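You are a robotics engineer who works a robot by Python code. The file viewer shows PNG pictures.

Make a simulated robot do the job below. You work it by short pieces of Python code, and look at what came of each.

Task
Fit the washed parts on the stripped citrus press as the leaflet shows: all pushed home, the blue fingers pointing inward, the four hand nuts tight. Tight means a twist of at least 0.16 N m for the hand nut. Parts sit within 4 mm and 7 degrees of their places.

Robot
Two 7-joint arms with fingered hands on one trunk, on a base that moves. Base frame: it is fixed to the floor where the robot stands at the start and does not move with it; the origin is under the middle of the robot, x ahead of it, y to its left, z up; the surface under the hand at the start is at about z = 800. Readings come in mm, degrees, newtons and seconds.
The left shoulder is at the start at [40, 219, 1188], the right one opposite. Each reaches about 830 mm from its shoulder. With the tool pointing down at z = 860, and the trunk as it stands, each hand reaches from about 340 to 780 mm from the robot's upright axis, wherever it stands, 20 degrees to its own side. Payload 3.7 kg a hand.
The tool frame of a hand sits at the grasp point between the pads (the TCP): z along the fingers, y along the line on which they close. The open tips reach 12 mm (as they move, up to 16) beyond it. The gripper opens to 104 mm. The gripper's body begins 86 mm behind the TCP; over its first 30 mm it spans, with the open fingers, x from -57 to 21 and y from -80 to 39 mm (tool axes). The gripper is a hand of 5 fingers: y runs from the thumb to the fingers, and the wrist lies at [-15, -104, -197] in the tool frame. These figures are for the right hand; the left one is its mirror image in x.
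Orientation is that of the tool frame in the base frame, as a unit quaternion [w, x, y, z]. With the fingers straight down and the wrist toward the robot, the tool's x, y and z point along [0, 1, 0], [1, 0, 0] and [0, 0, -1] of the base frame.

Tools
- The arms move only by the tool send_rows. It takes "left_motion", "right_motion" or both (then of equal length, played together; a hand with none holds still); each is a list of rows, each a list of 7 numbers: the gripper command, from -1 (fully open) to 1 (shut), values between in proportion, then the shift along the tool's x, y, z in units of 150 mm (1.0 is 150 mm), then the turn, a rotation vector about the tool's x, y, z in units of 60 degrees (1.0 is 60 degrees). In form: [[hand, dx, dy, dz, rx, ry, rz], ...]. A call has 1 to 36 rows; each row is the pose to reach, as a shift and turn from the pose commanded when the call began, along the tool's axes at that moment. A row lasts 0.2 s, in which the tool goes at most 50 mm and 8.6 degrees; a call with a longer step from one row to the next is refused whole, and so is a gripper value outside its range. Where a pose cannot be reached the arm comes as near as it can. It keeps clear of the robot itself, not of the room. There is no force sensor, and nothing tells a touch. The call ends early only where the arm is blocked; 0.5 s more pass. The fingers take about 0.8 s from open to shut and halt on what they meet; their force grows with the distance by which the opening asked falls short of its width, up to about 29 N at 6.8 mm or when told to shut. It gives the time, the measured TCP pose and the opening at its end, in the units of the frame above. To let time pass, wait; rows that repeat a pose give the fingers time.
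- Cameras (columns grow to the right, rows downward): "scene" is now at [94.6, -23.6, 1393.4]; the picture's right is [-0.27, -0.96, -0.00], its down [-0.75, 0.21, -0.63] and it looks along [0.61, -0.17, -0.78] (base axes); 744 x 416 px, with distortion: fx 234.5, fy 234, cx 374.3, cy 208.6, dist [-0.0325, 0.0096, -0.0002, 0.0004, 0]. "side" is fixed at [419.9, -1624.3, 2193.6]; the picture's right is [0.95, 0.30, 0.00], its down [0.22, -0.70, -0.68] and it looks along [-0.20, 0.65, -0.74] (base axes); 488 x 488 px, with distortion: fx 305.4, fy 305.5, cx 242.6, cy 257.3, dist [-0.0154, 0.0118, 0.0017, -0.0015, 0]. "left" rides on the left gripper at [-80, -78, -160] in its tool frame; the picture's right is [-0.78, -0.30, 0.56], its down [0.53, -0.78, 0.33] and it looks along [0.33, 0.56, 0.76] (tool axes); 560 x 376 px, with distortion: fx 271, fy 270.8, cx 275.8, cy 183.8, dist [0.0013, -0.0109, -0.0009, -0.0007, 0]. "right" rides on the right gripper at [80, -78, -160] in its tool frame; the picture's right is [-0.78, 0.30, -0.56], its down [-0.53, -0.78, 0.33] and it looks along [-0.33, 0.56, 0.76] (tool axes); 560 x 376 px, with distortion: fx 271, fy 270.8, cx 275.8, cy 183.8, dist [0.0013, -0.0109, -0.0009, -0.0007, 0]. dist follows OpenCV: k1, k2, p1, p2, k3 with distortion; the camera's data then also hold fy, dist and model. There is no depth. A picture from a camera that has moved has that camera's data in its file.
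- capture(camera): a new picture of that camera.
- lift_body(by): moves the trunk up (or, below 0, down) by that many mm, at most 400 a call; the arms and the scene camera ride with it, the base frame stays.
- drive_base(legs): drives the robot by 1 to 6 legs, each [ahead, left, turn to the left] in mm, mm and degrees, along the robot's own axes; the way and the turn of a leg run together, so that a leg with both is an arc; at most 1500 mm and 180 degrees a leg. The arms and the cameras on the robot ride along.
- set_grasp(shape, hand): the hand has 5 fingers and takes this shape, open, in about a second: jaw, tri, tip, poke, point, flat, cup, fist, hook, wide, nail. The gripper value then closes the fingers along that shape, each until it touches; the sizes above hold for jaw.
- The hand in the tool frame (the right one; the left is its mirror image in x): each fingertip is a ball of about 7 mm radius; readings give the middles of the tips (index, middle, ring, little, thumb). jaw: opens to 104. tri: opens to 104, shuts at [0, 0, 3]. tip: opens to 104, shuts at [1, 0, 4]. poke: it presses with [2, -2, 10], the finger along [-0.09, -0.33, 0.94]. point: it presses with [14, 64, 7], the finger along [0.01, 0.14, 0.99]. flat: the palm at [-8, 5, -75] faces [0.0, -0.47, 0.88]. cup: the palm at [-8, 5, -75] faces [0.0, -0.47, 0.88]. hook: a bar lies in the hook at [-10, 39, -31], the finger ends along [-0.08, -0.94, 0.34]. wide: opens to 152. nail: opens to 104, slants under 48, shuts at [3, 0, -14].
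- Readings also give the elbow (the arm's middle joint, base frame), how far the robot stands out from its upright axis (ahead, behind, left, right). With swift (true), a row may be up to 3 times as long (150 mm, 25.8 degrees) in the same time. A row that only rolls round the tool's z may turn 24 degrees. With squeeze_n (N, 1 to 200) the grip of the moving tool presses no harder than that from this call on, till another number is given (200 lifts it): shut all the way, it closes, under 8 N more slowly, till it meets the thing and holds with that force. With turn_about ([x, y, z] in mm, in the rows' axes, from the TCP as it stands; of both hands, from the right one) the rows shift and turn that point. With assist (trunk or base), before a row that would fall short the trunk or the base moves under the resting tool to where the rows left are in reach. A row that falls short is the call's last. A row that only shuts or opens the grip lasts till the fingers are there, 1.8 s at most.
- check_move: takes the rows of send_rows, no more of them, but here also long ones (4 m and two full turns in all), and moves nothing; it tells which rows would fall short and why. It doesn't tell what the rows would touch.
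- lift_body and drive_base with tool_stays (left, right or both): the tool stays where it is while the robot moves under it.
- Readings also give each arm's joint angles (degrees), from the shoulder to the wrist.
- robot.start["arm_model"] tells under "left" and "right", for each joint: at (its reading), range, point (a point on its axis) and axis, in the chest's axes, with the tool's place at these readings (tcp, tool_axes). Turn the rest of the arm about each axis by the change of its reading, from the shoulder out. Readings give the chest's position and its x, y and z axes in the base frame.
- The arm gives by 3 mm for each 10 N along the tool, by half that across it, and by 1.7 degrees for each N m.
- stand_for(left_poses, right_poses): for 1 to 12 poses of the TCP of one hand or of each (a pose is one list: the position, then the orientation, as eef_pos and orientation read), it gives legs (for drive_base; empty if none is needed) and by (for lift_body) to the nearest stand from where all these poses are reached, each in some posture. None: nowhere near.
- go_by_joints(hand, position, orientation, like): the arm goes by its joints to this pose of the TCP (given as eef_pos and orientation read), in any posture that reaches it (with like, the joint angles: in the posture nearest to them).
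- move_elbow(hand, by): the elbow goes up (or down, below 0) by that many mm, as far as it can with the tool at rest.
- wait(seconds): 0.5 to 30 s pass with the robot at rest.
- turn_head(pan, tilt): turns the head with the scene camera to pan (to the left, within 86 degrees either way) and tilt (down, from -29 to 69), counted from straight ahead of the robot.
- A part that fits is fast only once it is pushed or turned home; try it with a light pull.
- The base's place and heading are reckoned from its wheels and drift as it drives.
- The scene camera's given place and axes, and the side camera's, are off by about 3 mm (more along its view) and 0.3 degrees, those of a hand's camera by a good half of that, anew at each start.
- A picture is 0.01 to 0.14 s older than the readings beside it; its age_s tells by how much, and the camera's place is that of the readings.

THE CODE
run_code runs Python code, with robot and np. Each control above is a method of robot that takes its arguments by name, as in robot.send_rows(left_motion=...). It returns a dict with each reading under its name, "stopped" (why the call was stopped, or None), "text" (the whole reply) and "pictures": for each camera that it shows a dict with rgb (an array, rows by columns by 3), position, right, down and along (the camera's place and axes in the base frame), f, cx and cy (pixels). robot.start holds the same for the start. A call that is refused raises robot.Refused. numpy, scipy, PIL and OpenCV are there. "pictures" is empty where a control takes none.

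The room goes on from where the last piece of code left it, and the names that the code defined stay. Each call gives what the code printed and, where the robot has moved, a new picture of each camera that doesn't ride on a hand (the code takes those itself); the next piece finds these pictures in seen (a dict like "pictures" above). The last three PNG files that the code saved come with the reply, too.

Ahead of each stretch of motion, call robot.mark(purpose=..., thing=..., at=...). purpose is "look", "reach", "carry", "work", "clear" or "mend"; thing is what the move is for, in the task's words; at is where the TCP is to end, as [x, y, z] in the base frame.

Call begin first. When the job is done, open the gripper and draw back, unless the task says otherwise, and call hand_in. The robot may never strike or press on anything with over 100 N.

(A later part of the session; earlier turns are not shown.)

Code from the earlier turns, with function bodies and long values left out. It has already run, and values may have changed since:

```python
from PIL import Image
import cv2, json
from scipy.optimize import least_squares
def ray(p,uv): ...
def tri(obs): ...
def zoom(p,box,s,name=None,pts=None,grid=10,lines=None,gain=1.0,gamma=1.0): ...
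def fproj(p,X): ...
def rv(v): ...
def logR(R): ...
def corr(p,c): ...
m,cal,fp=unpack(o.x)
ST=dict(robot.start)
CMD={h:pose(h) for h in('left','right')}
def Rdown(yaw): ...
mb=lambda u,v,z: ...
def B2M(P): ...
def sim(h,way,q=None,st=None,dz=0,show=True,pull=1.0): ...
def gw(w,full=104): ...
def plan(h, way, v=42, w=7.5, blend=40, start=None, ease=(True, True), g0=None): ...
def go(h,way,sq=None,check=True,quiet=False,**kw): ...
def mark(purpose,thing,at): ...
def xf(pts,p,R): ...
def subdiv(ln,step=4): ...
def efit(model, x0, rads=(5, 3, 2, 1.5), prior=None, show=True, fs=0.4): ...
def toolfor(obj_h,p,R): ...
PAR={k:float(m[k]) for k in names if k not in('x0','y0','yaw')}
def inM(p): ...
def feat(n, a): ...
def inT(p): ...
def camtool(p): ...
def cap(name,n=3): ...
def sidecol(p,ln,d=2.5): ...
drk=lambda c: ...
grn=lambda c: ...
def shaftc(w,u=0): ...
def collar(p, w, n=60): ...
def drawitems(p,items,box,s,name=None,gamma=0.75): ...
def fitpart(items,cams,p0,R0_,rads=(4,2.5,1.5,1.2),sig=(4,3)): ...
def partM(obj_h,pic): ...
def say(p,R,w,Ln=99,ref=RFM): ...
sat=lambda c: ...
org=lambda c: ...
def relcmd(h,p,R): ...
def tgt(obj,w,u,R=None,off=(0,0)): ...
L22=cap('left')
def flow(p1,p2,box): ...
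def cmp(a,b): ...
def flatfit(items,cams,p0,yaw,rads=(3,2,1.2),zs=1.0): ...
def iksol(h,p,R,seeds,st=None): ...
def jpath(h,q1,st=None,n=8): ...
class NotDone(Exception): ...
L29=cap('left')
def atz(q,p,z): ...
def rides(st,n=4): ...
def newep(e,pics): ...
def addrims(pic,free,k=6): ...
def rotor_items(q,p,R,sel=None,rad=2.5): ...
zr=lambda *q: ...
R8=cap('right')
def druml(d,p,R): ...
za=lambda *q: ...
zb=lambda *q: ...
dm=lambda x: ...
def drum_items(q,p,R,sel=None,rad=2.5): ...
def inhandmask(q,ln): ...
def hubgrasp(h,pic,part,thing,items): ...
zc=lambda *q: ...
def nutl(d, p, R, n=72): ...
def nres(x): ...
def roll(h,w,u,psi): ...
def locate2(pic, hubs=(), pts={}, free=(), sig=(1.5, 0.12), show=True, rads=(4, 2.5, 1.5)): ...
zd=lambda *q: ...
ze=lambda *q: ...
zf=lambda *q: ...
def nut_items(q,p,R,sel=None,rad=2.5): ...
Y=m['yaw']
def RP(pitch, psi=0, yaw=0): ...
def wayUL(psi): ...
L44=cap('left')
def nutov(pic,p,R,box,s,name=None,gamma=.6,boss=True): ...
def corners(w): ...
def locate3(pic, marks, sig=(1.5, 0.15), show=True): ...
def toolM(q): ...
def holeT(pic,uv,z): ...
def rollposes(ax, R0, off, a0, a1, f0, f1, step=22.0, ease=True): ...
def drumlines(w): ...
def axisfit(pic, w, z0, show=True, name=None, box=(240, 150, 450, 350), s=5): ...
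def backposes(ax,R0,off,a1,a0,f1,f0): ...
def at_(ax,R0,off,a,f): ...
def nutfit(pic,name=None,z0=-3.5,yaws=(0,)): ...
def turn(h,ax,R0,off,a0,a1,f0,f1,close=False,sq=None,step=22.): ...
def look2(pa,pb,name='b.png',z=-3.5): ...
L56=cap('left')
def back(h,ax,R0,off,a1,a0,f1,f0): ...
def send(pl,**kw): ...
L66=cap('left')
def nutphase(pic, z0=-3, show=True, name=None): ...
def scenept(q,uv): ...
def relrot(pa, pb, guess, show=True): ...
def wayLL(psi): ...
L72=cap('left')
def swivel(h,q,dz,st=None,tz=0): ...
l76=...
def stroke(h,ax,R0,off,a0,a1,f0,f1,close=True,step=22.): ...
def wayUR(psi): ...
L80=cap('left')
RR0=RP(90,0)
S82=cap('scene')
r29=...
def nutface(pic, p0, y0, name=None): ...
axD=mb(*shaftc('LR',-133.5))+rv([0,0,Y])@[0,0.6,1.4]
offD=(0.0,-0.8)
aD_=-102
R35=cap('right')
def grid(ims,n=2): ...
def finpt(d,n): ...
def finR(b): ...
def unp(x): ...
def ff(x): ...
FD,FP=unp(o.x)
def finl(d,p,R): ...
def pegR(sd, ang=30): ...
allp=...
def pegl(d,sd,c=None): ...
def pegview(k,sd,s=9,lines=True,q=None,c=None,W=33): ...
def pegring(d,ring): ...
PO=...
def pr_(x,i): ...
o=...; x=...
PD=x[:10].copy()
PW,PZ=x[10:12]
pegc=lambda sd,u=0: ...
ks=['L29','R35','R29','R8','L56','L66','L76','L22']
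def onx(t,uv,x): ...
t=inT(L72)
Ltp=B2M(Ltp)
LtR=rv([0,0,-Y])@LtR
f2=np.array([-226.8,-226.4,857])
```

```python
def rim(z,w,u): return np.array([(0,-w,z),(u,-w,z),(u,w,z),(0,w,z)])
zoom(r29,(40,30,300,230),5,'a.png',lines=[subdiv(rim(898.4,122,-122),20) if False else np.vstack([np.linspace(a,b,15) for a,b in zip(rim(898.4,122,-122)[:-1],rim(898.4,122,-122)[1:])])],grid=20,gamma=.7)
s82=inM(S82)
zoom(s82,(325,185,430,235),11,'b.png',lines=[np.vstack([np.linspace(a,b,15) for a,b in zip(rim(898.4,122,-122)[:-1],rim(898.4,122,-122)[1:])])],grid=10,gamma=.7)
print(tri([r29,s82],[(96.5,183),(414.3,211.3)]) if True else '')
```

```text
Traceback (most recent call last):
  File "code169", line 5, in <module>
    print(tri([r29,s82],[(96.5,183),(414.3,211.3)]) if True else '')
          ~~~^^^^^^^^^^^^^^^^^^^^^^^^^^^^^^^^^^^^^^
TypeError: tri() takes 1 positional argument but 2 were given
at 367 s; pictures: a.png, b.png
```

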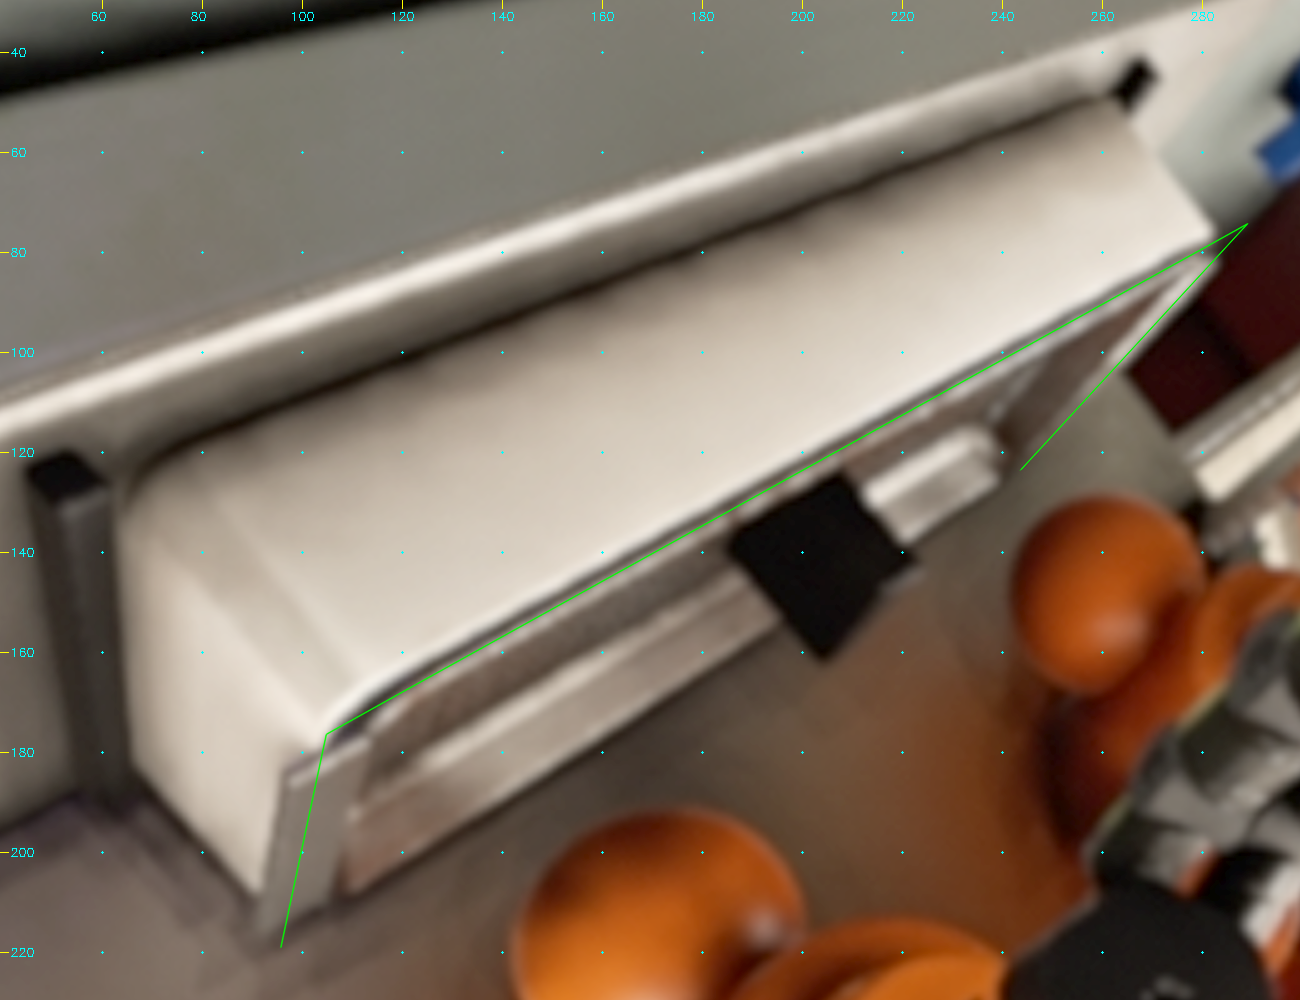

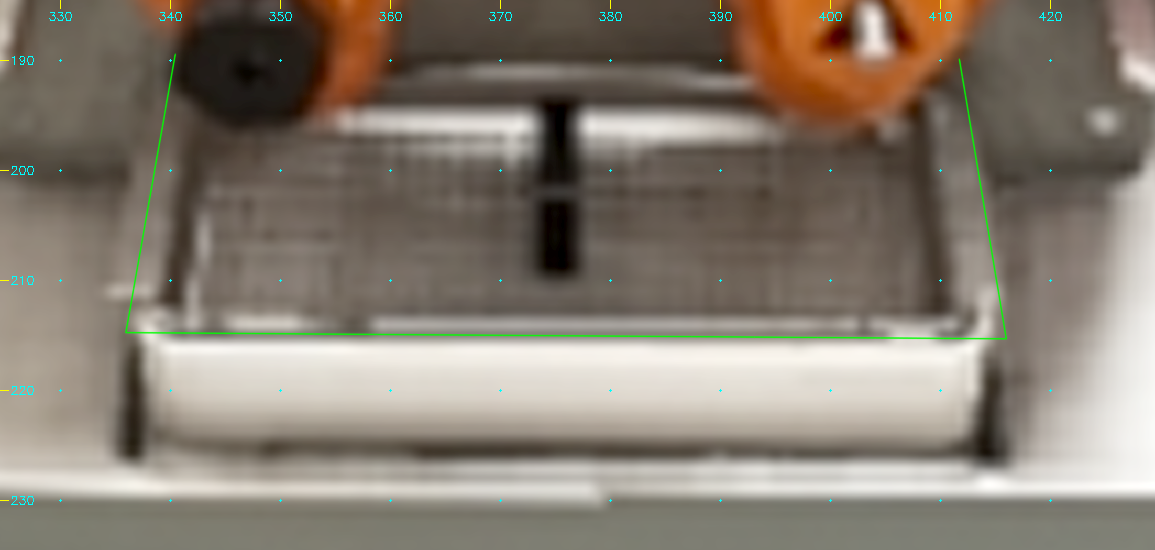

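```python
def dbox(P,lo,hi): return np.linalg.norm(np.maximum(np.maximum(np.array(lo)-P,P-np.array(hi)),0))
def dcyl(P,c,r,u0,u1): return np.hypot(max(np.linalg.norm(P[1:]-c[1:])-r,0),max(u0-P[0],P[0]-u1,0))
def obst(P,extra=()):
    D={'counter':P[2]-798.4,'base':dbox(P,(-133,-198,0),(300,198,847)),'tray':dbox(P,(-122,-125,0),(0,131,898)),'body':dbox(P,(0,-190,0),(300,190,1300))}
    for w in('UL','UR'): D['drum'+w]=dcyl(P,shaftc(w),65,-82,0)
    for w in('UL','UR','LL','LR'): D['nut'+w]=dcyl(P,shaftc(w),24,-127,0)
    for w in('LL','LR'):
        D['rot'+w]=dcyl(P,shaftc(w),36,-82,0)
        for a in(30,150,270): D['ball%s%d'%(w,a)]=np.linalg.norm(P-shaftc(w,-45)-62*np.array([0,np.cos(np.radians(a)),np.sin(np.radians(a))]))-23
    for n_,lo,hi in extra: D[n_]=dbox(P,lo,hi)
    return D
def handsph(h,w=30):
    s=1 if h=='right' else -1;t=w/2+7
    S_={'cam':((80*s,-78,-160),28),'wrist':((-15*s,-104,-197),50),'palm':((-17*s,-15,-105),42),'palm2':((-17*s,-55,-150),42),'thumb':((0,-t,3),8),'thumbIP':((0,-t-11,-16),9),'thumbMCP':((0,-t*.4-36,-48),11),'ring':((-27*s,0,-38),10),'little':((-45*s,0,-45),10)}
    for x in(-9,9): S_['tip%d'%x]=((x,t,3),8);S_['dip%d'%x]=((x,t+10,-7),9);S_['pip%d'%x]=((x,t*.4+35,-30),10)
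    return S_
def clear(h,poses,w=30,extra=(),part=None,n=6):
    best={}
    for p,R in poses:
        p=B2M(p);R=rv([0,0,-Y])@R;S_=handsph(h,w)
        if part is not None:
            for i,X in enumerate(part): S_['part%d'%i]=(X,0)
        for k,(c,r) in S_.items():
            for o_,d in obst(p+R@np.array(c,float),extra).items():
                key=(k.rstrip('0123456789-') if k.startswith('part') else k,o_)
                if d-r<best.get(key,(1e9,))[0]: best[key]=(d-r,p.round(0).tolist())
    for k,v in sorted(best.items(),key=lambda kv:kv[1][0])[:n]: print('   ',k,round(v[0]),v[1])
F2box=('fin2',(-250,-280,0),(-210,-208,857))
g2=mb(-226.3,-226.4,849);Rg2=Rdown(Y-13.8);G56=gw(56)
w2=[at_(axD,RR0,offD,aD_,-25),(mb(-200,-150,1000),RP(66,-70)),(mb(-226,-222,925),RP(15,0)),(g2+[0,0,40],Rg2),(g2,Rg2,dict(v=16))]
pl=plan('right',w2,v=44,w=8,blend=25);print(len(pl[0]));clear('right',pl[0][:-5],62,[F2box])
q=sim('right',[w[:2] for w in w2])
partpts=lambda sx:[np.array([sx*x,y,z]) for x,y,z in[(-15.6,-13.6,51),(-15.6,13.6,51),(15.6,13.6,51),(15.6,-13.6,51),(53,0,32),(53,0,12)]]
w3=[(g2+[0,0,30],Rg2),(mb(-240,-205,935),RP(45,-50)),(mb(*pegc(-1,-185))+[0,0,3],RP(86,-140)),(mb(*pegc(-1,-158)),RP(90,-150.6))]
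pl=plan('right',w3,v=44,w=8,blend=25,start=(g2,Rg2));print(len(pl[0]));clear('right',pl[0][2:],27,part=partpts(-1))
q=sim('right',w3,q=q)
clear('right',[(mb(*pegc(-1,u)),RP(90,-150.6)) for u in np.arange(-158,-60,4)],27,part=partpts(-1));print();clear('right',[(mb(*pegc(-1,u)),RP(90,-150.6)) for u in np.arange(-158,-60,4)],42)
```

```text
22
    ('thumb', 'nutLR') 12 [-145.0, -77.0, 1000.0]
    ('tip9', 'nutLR') 14 [-145.0, -77.0, 1000.0]
    ('tip-9', 'nutLR') 14 [-145.0, -77.0, 1000.0]
    ('dip9', 'nutLR') 27 [-145.0, -77.0, 1000.0]
    ('dip-9', 'nutLR') 27 [-145.0, -77.0, 1000.0]
    ('thumbIP', 'nutLR') 33 [-145.0, -77.0, 1000.0]
   [ 456. -355. 1000.] [ 37.  42. -56. 115.  -1. -27. -45.] elb [ 135. -734. 1003.] err 0.0 maxstep 4
   [ 423. -433. 1000.] [ 23.  54. -38. 124.  17. -24. -19.] elb [  75. -791. 1019.] err 0.0 maxstep 4
   [ 406. -507.  925.] [ 15.  26. -12. 125.  13. -82.  25.] elb [  61. -679.  920.] err 0.0 maxstep 4
   [ 406. -512.  889.] [ 22.  21. -16. 115.   8. -98.  33.] elb [  96. -644.  922.] err 0.0 maxstep 5
   [ 406. -512.  849.] [ 18.  21. -17. 112.   6. -90.  34.] elb [  76. -648.  913.] err 0.0 maxstep 4
25
    ('part', 'nutLR') 19 [-158.0, -162.0, 952.0]
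    ('part', 'counter') 39 [-229.0, -222.0, 891.0]
    ('part', 'rotLR') 45 [-158.0, -162.0, 952.0]
    ('dip-9', 'tray') 46 [-158.0, -162.0, 952.0]
    ('tip-9', 'tray') 48 [-158.0, -162.0, 952.0]
    ('dip9', 'tray') 48 [-158.0, -162.0, 952.0]
   [ 406. -512.  879.] [ 21.  21. -16. 114.   8. -96.  33.] elb [  91. -648.  920.] err 0.0 maxstep 3
   [ 390. -492.  935.] [  4.  58. -23. 126.  24. -26.  -3.] elb [  17. -810. 1017.] err 0.0 maxstep 7
   [ 440. -443.  955.] [ 48.  56. -68. 122.  20. -45. -78.] elb [ 132. -785. 1067.] err 0.0 maxstep 5
   [ 466. -439.  952.] [ 51.  51. -71. 117.  16. -50. -85.] elb [ 151. -766. 1062.] err 0.0 maxstep 3
    ('part', 'rotLR') 7 [-110.0, -162.0, 952.0]
    ('part', 'body') 11 [-62.0, -162.0, 952.0]
    ('pip-9', 'tray') 12 [-90.0, -162.0, 952.0]
    ('pip9', 'tray') 16 [-90.0, -162.0, 952.0]
    ('little', 'nutLR') 17 [-70.0, -162.0, 952.0]
    ('part', 'nutLR') 19 [-110.0, -162.0, 952.0]

    ('pip-9', 'tray') 9 [-90.0, -162.0, 952.0]
    ('pip9', 'tray') 14 [-90.0, -162.0, 952.0]
    ('little', 'nutLR') 17 [-70.0, -162.0, 952.0]
    ('dip-9', 'tray') 18 [-114.0, -162.0, 952.0]
    ('little', 'rotLR') 19 [-62.0, -162.0, 952.0]
    ('dip9', 'tray') 22 [-110.0, -162.0, 952.0]
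at 367 s; pictures: none, as the robot has not moved
```

```python
mark('reach','blue finger (right)',g2)
go('right',w2,v=44,w=8,blend=25)
R36=cap('right');S83=cap('scene')
blue=lambda c:(c[:,2]>c[:,0]+18)&(c[:,2]>45)
def fin_items(q,p,R,sel=None,rad=2.5):
    f=lambda n:xf(np.array([finpt(FD,n)]),p,R)[0];cam=q['position']
    seg=lambda a,b,n=10:np.linspace(f(a),f(b),n+2)[1:-1]
    nrm={'T':-R[:,2],'F':R[:,0],'B':-R[:,0],'p':R[:,1],'m':-R[:,1],'D':R[:,2]}
    ctr={'T':p,'F':f('TF0'),'B':f('TB0'),'p':f('TFp'),'m':f('TFm'),'D':f('BF0')}
    E=[('TFp','TFm','T','F'),('TBp','TBm','T','B'),('TFp','TBp','T','p'),('TFm','TBm','T','m'),('TFp','BFp','F','p'),('TFm','BFm','F','m'),('TBp','BBp','B','p'),('TBm','BBm','B','m'),('BFp','BFm','D','F'),('BBp','BBm','D','B'),('BFp','BBp','D','p'),('BFm','BBm','D','m')]
    L_=[seg(a,b,16 if a[0]!=b[0] else 10) for a,b,_,_ in E]+[seg(a,b,6) for a,b in(('SFp','SBp'),('SFm','SBm'),('SFp','SFm'),('SBp','SBm'))]+[seg('rootTp','tipTp'),seg('rootTm','tipTm'),seg('tipTp','tipBp',6),seg('rootBp','tipBp'),seg('rootBm','tipBm')]
    if sel is None:
        vis={k:(cam-ctr[k])@nrm[k]>0 for k in nrm};sel=[]
        blk=cv2.convexHull(fproj(q,np.array([f(a+b+c) for a in'TB' for b in'FB' for c in'pm'])).astype(np.float32))
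        for k,ln in enumerate(L_):
            i,o=sidecol(q,ln,rad)
            dk=lambda c:(c.max(1)<70)&~blue(c)
            if k<12:
                v=int(vis[E[k][2]])+int(vis[E[k][3]])
                s_=np.zeros(len(ln),bool) if v==0 else ((blue(i)&blue(o)) if v==2 else ((blue(i)^blue(o))&~dk(i)&~dk(o)&~grn(i)&~grn(o)))
            elif k<16: s_=(blue(i)|blue(o))&~grn(i)&~grn(o)
            else: s_=(blue(i)^blue(o))&~dk(i)&~dk(o)&~grn(i)&~grn(o)&np.array([cv2.pointPolygonTest(blk,(float(a),float(b)),True)<-2 for a,b in fproj(q,ln)])
            sel.append(s_)
    return [(q,ln,dict(sel=s_)) for ln,s_ in zip(L_,sel)],sel
Rm=rv([0,0,180])
q=inT(R36);zoom(q,(190,150,370,320),6,'a.png',lines=finl(FD,np.array([0,0,-8.]),Rm),gamma=.7)
zoom(R36,(190,150,370,320),6,'b.png',gamma=.7)
```

```text
right t=372.2 p [ 404.  -510.7  847. ] dev(tool) [ 0.7 -2.   2. ] [-0.1 -0.1 -0.1] w 62.4 q [ 17.  19. -15. 112.   4. -91.  32.] elb [  72. -639.  907.] chest z 1191.0
at 372 s; pictures: scene, side, a.png, b.png
```

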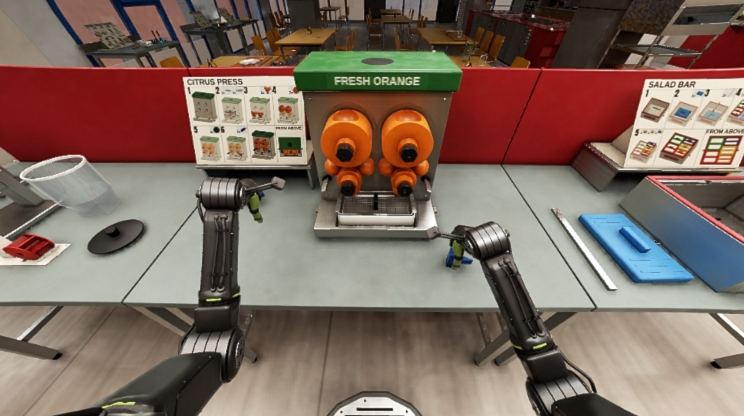

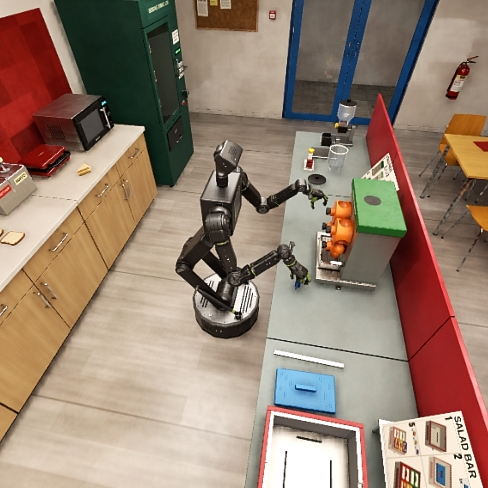

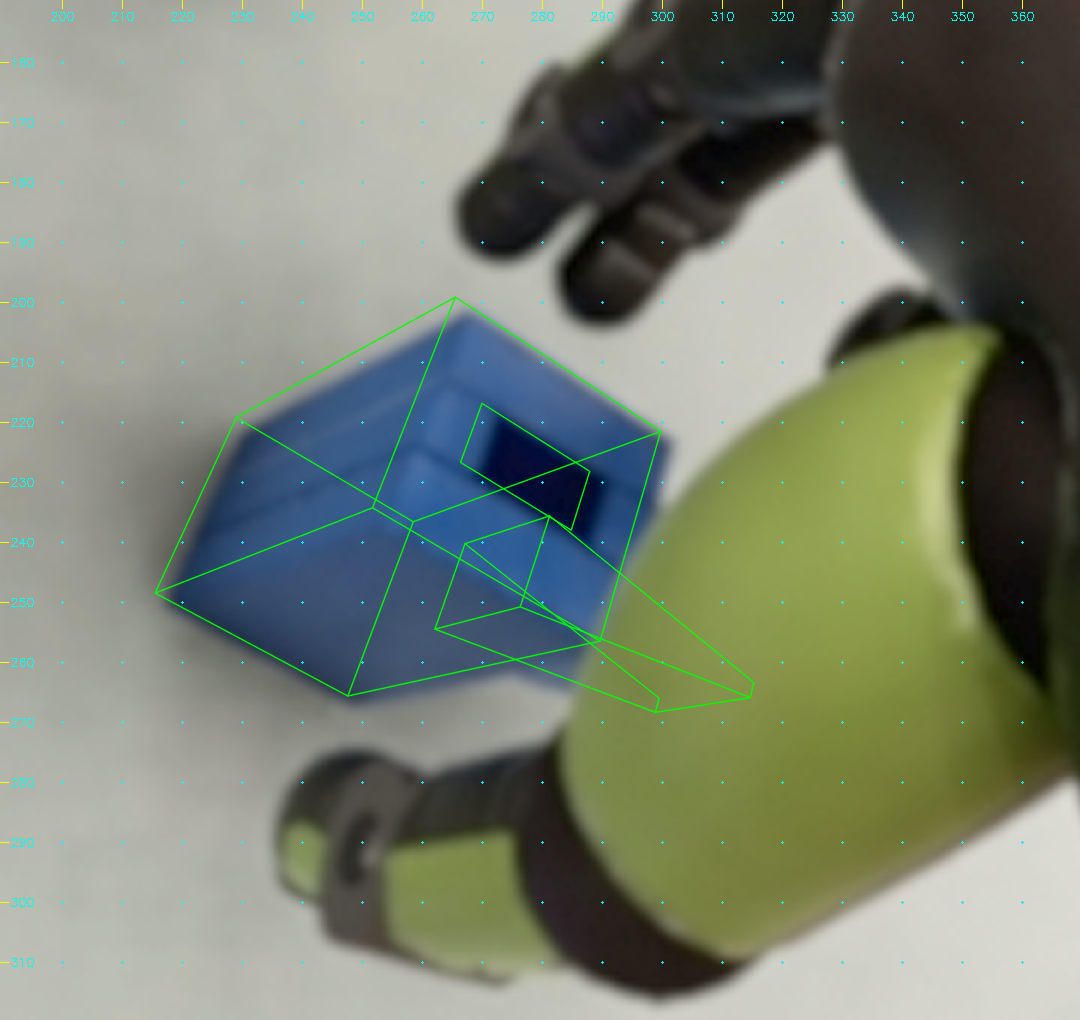

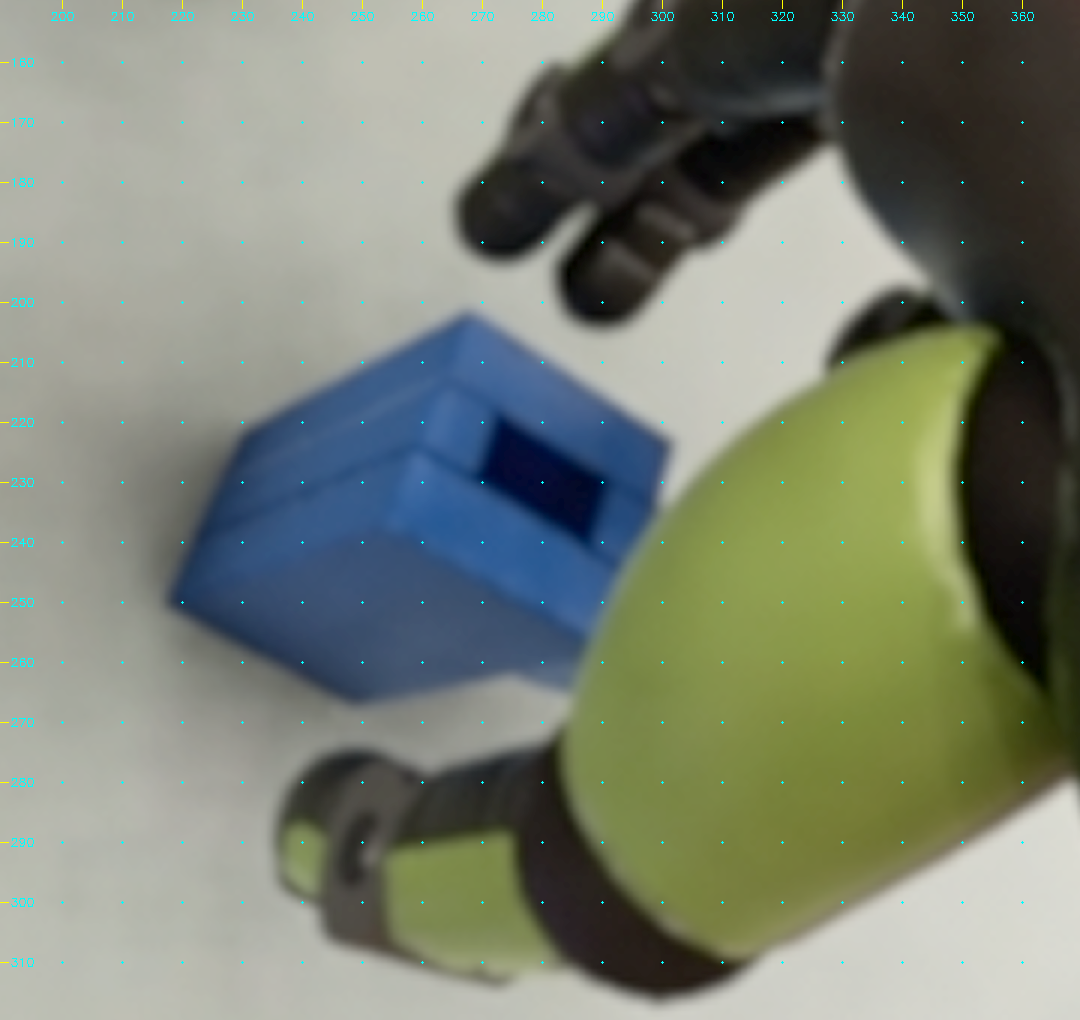

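```python
def fitfin(pic,p0,R0m,dims=False,sig=(4,4,1.,3,3,5),name=None,box=None,rads=(4,2.5,1.5,1.2)):
    global FD
    t=inT(pic);x=np.zeros(11);FD0=FD.copy()
    def setd(x):
        global FD
        FD=FD0.copy();FD[:5]+=x[6:]
    for rad in rads:
        setd(x);sel=fin_items(t,p0+x[:3],rv(x[3:6])@R0m,None,min(rad,3)+.7)[1]
        def mod(x): setd(x);return fin_items(t,p0+x[:3],rv(x[3:6])@R0m,sel)[0]
        x=efit(mod,x,rads=(rad,),prior=lambda x:x/np.r_[sig,np.array([.7,.7,.7,.7,.7])*(1 if dims else .001)],show=rad==rads[-1])
    its=mod(x);p,R=p0+x[:3],rv(x[3:6])@R0m
    print('part in tool',p.round(1),'rot',x[3:6].round(1),'back end',(p+R[:,2]*FD[2]).round(1),'dims',FD[:5].round(1))
    if name: drawitems(t,its,box or((195,170,335,290) if pic['name']=='right' else (225,170,365,300)),8,name)
    return p,R
o2=fitfin(R36,np.array([-1.8,-1,-8.]),Rm,dims=True,sig=(4,4,1,.1,.1,5),name='a.png')
```

```text
n 99 median |res| 0.09 inl 0.98
part in tool [-2.4 -0.4 -8.3] rot [-0.   0.1 -0.3] back end [-2.3 -0.4 52.2] dims [15.7 13.6 60.5  8.2  4.4]
at 372 s; pictures: a.png
```

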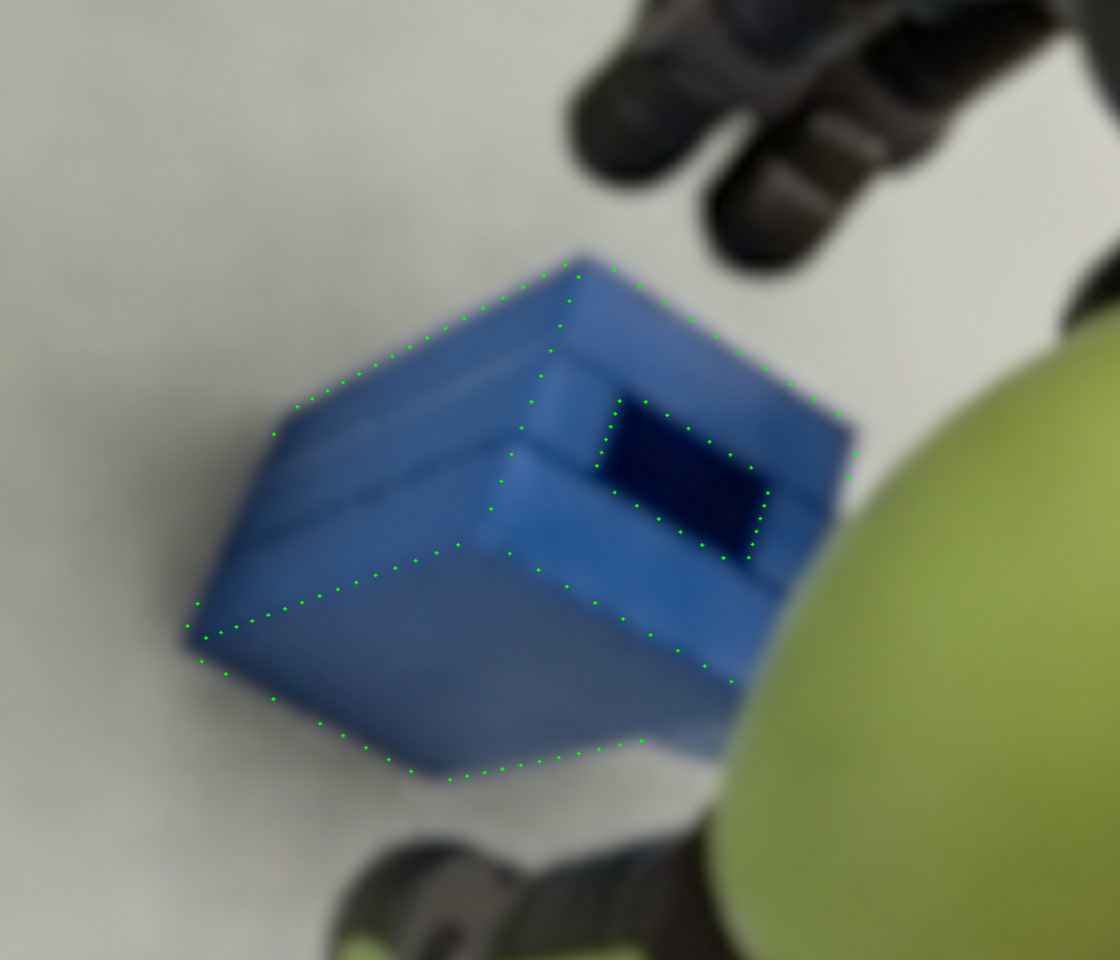

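```python
c,R=CMD['right'];g2=c+R@[-2.0,0.4,0]
send({'right':([(g2,R),(g2,R)],[G56,1.])},squeeze_n=25,check=False)
R37=cap('right');print(ST['right_fingertips']);assert 18<ST['right_width']<32
o2=fitfin(R37,np.array([-.3,-1,-8.3]),Rm,name='a.png')
```

```text
right t=374.5 p [ 403.7 -513.4  846.8] dev(tool) [ 0.  -2.4  2.2] [-0.2 -0.2 -0.1] w 20.4 q [ 17.  19. -15. 112.   4. -91.  32.] elb [  71. -639.  908.] chest z 1191.0
[[7.8, 16.4, 3.8], [-9.5, 17.1, 2.8], [-25.4, -8.0, -60.9], [-35.9, -8.4, -65.8], [0.2, -19.6, 1.9]]
n 77 median |res| 0.07 inl 1.00
part in tool [-0.7 -1.5 -8.8] rot [0.2 0.  0.4] back end [-0.6 -1.8 51.7] dims [15.7 13.6 60.5  8.2  4.4]
at 374 s; pictures: scene, side, a.png
```

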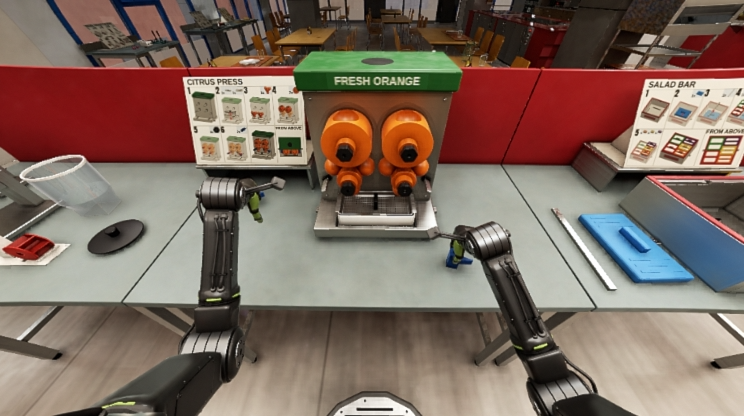

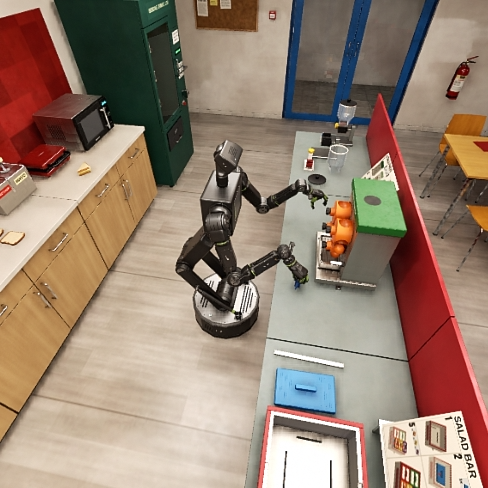

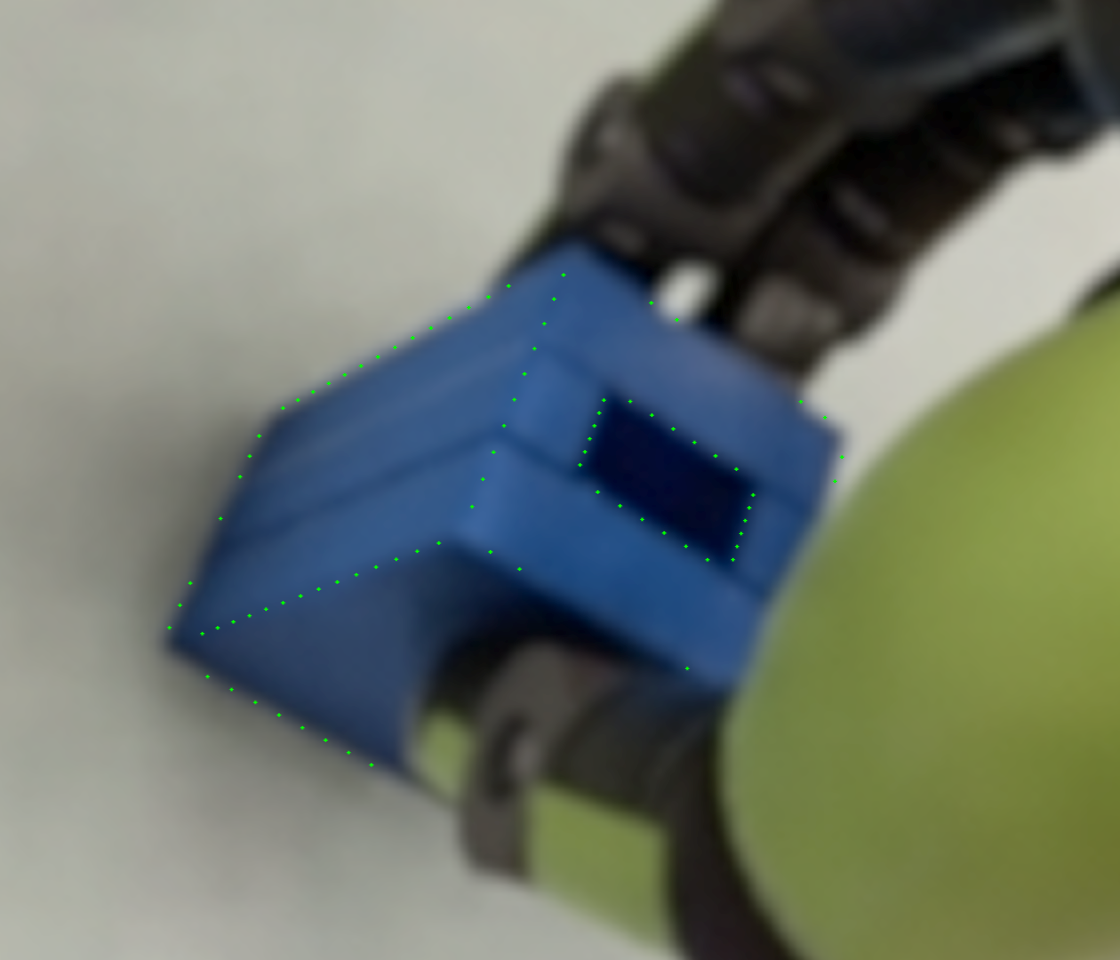

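```python
def pegtool(sd,obj,uface,ang=None):
    # tool pose that puts the held finger's outer face at u=uface on the peg
    Rp=rv([0,0,Y])@pegR(sd,PD[2] if ang is None else ang);return toolfor(obj,mb(*pegc(sd,uface)),Rp)
pre=pegtool(-1,o2,-191);pre=(pre[0]+rv([0,0,Y])@[0,.5,1.8],pre[1])
w3=[(g2+[0,0,30],Rg2),(mb(-240,-205,935),RP(45,-50)),(mb(*pegc(-1,-205))+[0,-5,3],RP(86,-140)),pre]
pl=plan('right',w3,v=44,w=8,blend=25);clear('right',pl[0][2:],27,part=partpts(-1),n=3);q=sim('right',w3)
mark('carry','blue finger (right)',pre[0])
go('right',w3,v=44,w=8,blend=25)
R38=cap('right');S84=cap('scene');print(ST['right_fingertips'])
o2=fitfin(R38,o2[0],o2[1],name='a.png');zoom(R38,(0,0,560,376),2,'b.png',grid=0,gamma=.8)
q=inM(R38);zoom(q,(165,215,265,295),11,'c.png',gamma=.7)
```

```text
('part', 'nutLR') 29 [-182.0, -161.0, 952.0]
    ('part', 'counter') 39 [-229.0, -223.0, 891.0]
    ('part', 'tray') 53 [-182.0, -161.0, 952.0]
   [ 406. -514.  879.] [ 21.  19. -14. 113.   6. -96.  31.] elb [  87. -638.  917.] err 0.0 maxstep 2
   [ 390. -492.  935.] [  4.  56. -22. 125.  27. -27.  -7.] elb [  13. -806. 1009.] err 0.0 maxstep 7
   [ 420. -450.  955.] [ 43.  58. -64. 125.  19. -46. -78.] elb [ 114. -794. 1063.] err 0.0 maxstep 4
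   [ 442. -442.  952.] [ 46.  52. -68. 121.  14. -53. -86.] elb [ 136. -772. 1054.] err 0.0 maxstep 4
right t=380.0 p [ 440.5 -439.9  950.7] dev(tool) [-1.   2.1 -1.5] [-0.   0.2 -0.1] w 20.1 q [ 46.  52. -67. 122.  14. -54. -86.] elb [ 140. -770. 1049.] chest z 1191.0
[[7.8, 16.4, 3.8], [-8.6, 16.9, 3.6], [-25.0, -3.7, -66.4], [-37.5, -4.9, -71.0], [0.2, -19.6, 1.9]]
n 88 median |res| 0.13 inl 0.92
part in tool [  0.4  -2.5 -10.5] rot [ 0.2  0.5 -0.3] back end [ 0.9 -2.9 50. ] dims [15.7 13.6 60.5  8.2  4.4]
at 380 s; pictures: scene, side, a.png, b.png, c.png
```

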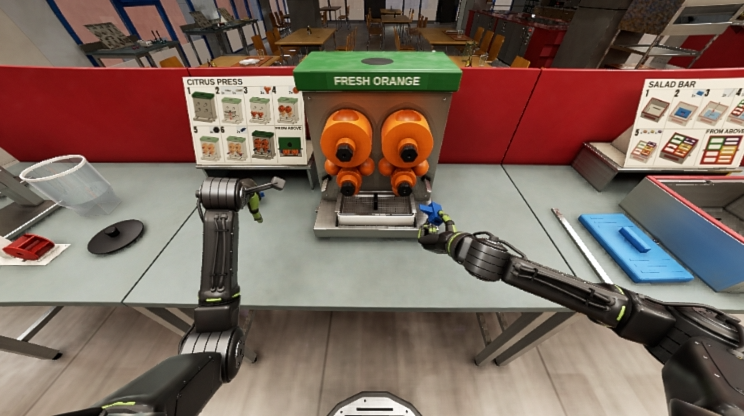

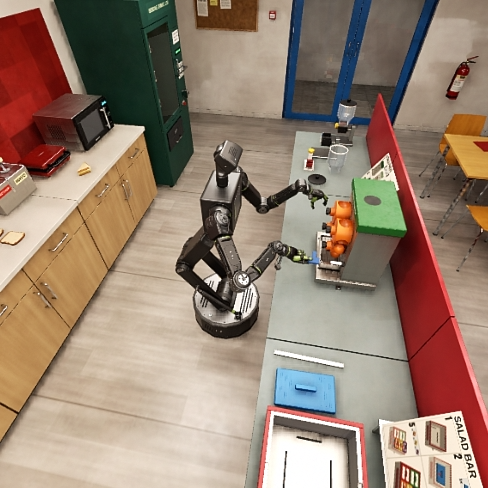

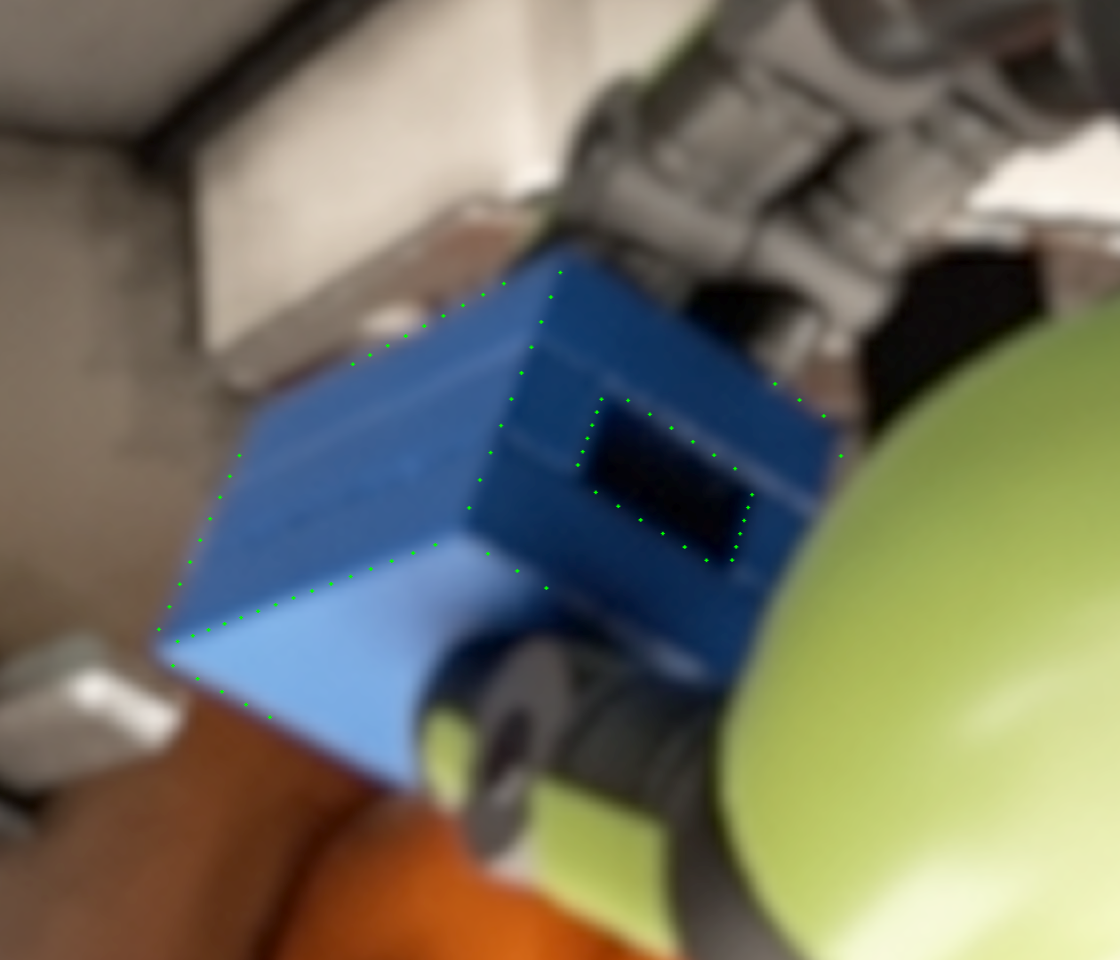

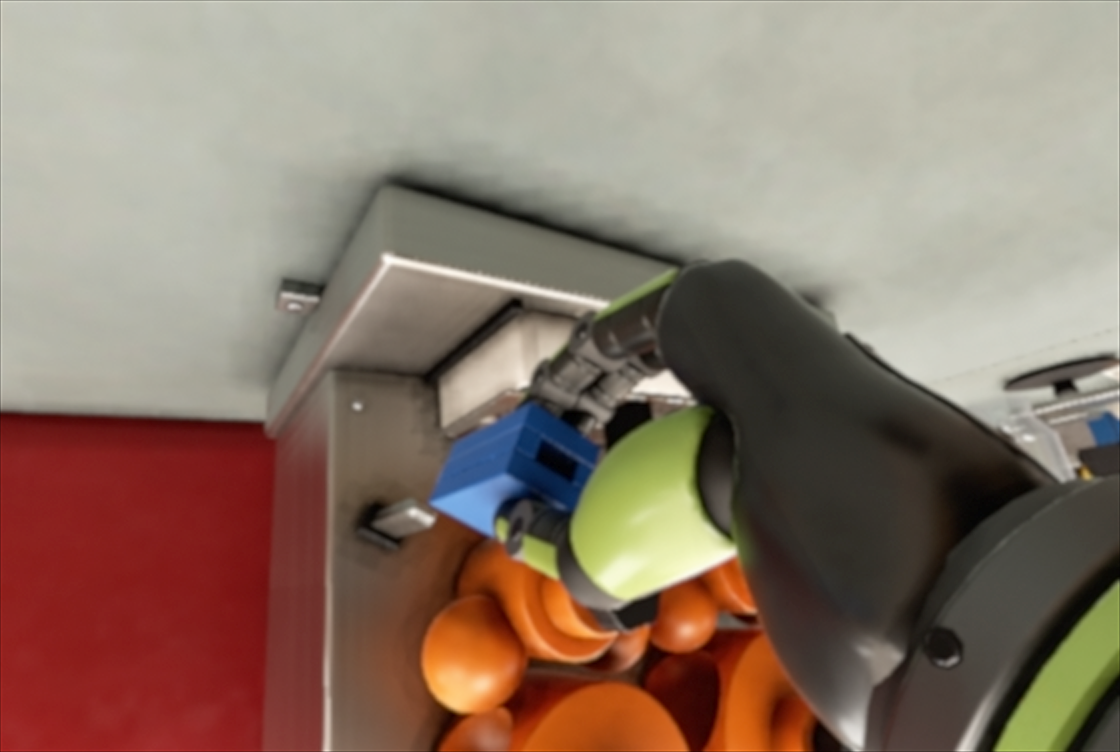

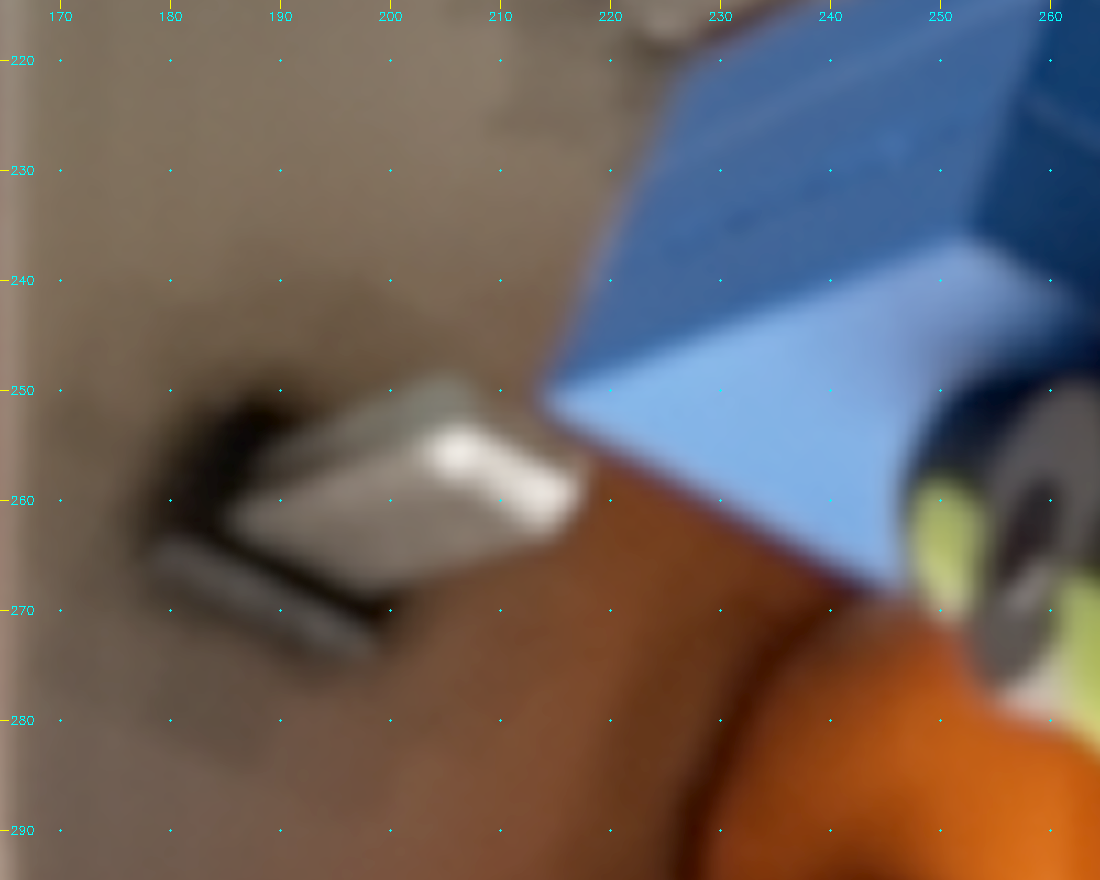

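```python
def locpeg(pic,sd,marks,extra=(),sig=(2.,.15)):
    q=inM(pic);R=pegR(sd,PD[2]);sh=np.zeros(2)
    Xs=[xf(pegring(PD,m_[0]),pegc(sd),R) for m_ in marks];U=[fproj(q,X) for X in Xs]
    for _ in range(3):
        I=[np.argmin(np.linalg.norm(u+sh-m_[1:],axis=1)) for u,m_ in zip(U,marks)];sh=np.median([np.array(m_[1:])-u[j] for u,m_,j in zip(U,marks,I)],0)
    q=locate3(pic,[(X[j],m_[1:],.6) for X,j,m_ in zip(Xs,I,marks)]+list(extra),sig=sig)
    tp,tR=toolM(q);print('tool M',tp.round(1),'cmd',B2M(CMD[pic['name']][0]).round(1))
    tip=tR.T@(pegc(sd,-PD[4])-tp);print('peg tip in tool',tip.round(1),'peg axes vs tool',np.degrees(logR(tR.T@R@Rm.T)).round(2))
    return q,tip,tR.T@R
r38,tipT,pegT=locpeg(R38,-1,[('B',205.5,248.3),('A',184.3,262),('A',196.5,269),('B',213.5,264),('C',217.5,257.5)],[('scrR',(178.5,202.3),.7),((-PAR['bu'],-PAR['bw'],PAR['bz']),(192.8,129.3),1.2)])
o2=fitfin(R38,np.array([-.7,-1.5,-8.7]),Rm,sig=(4,4,.2,3,3,5))
zoom(r38,(165,215,265,295),11,'c.png',gamma=.7,lines=pegl(PD,-1),grid=0);zoom(r38,(160,115,230,215),9,'b.png',gamma=.7,pts=np.array([feat('scrR',PAR)[0],(-PAR['bu'],-PAR['bw'],PAR['bz'])]))
```

```text
right corr [-3.05, -1.91, -2.57, 0.01, -0.03, 0.05] res px [[-1.9, 1.0], [-0.1, 0.8], [0.1, 0.0], [0.3, -0.1], [-0.7, -0.7], [1.7, -0.8], [0.7, -1.6]]
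tool M [-184.7 -162.6  949.4] cmd [-182.2 -160.9  952.1]
peg tip in tool [ -2.4  -2.3 113.5] peg axes vs tool [ 0.2 -0.2  0.4]
n 87 median |res| 0.13 inl 0.93
part in tool [-0.4 -1.6 -8.8] rot [ 0.7  0.7 -0.1] back end [ 0.4 -2.4 51.8] dims [15.7 13.6 60.5  8.2  4.4]
at 380 s; pictures: c.png, b.png
```

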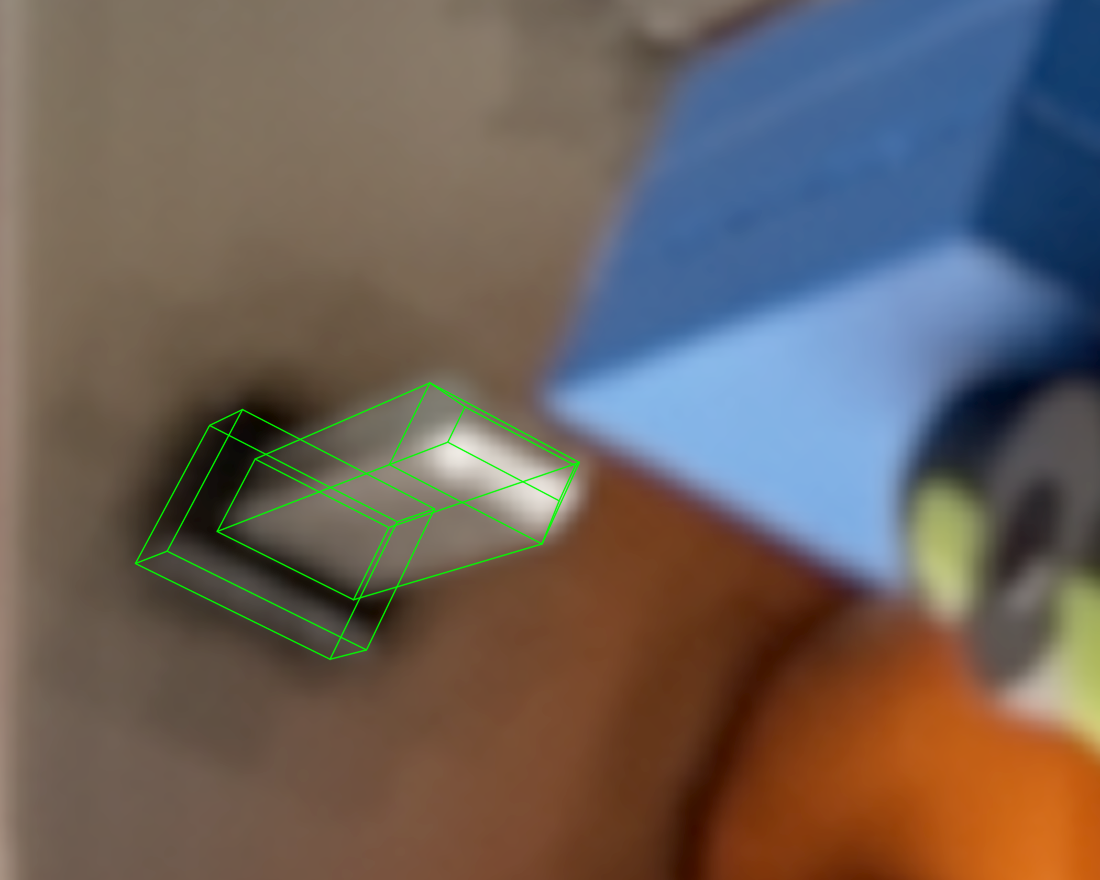

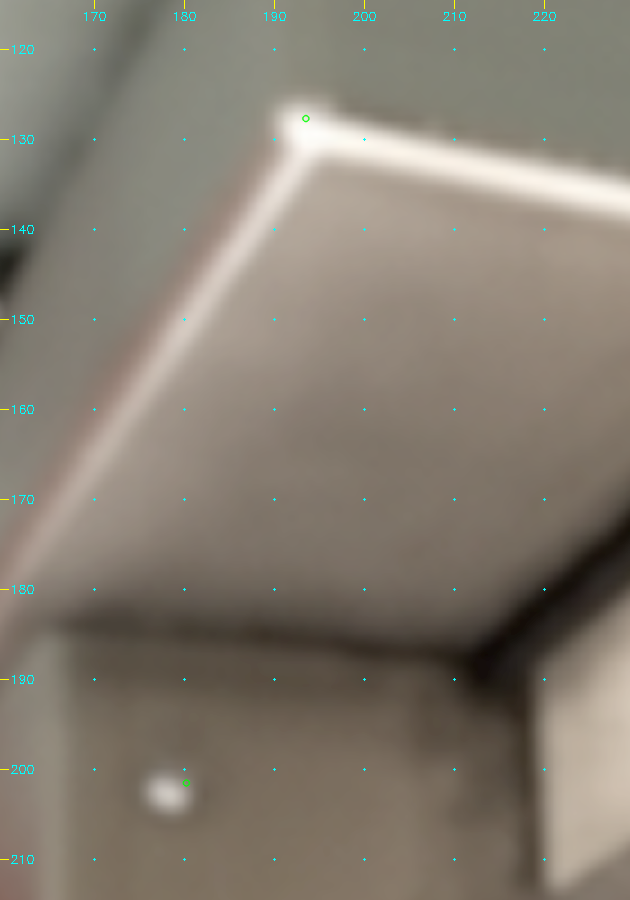

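```python
c,RF2=CMD['right'];cF2=c+RF2@[-2.1,-0.3,60.5]
def fw(c,R,f): return (c+R[:,2]*f,R)
go('right',[fw(cF2,RF2,-35),fw(cF2,RF2,-7),fw(cF2,RF2,14)+(dict(v=6),)],v=20,blend=5)
R39=cap('right');S85=cap('scene');print(ST['right_fingertips'])
o2b=fitfin(R39,o2[0],o2[1],sig=(4,4,.5,3,3,5));print(flow(R38,R39,(258,215,296,245)))
zoom(R39,(165,170,335,300),7,'a.png',gamma=.7);zoom(S85,(405,170,465,230),14,'b.png',gamma=.7,grid=0)
```

```text
right t=381.9 p [ 515.5 -430.2  952.9] dev(tool) [-0.8  0.7 -0.4] [-0.1  0.   0.1] w 20.1 q [ 53.  45. -68. 106.  22. -47. -93.] elb [ 169. -741. 1056.] chest z 1191.0
[[7.8, 16.4, 3.8], [-8.2, 17.4, 3.0], [-25.0, -3.7, -66.4], [-37.5, -4.9, -71.0], [0.2, -19.6, 1.9]]
n 81 median |res| 0.14 inl 0.96
part in tool [ 0.1 -1.7 -8.9] rot [-0.1 -1.6 -0.3] back end [-0.9 -2.4 51.7] dims [15.7 13.6 60.5  8.2  4.4]
[-0.2 -0.4]
at 382 s; pictures: scene, side, a.png, b.png
```

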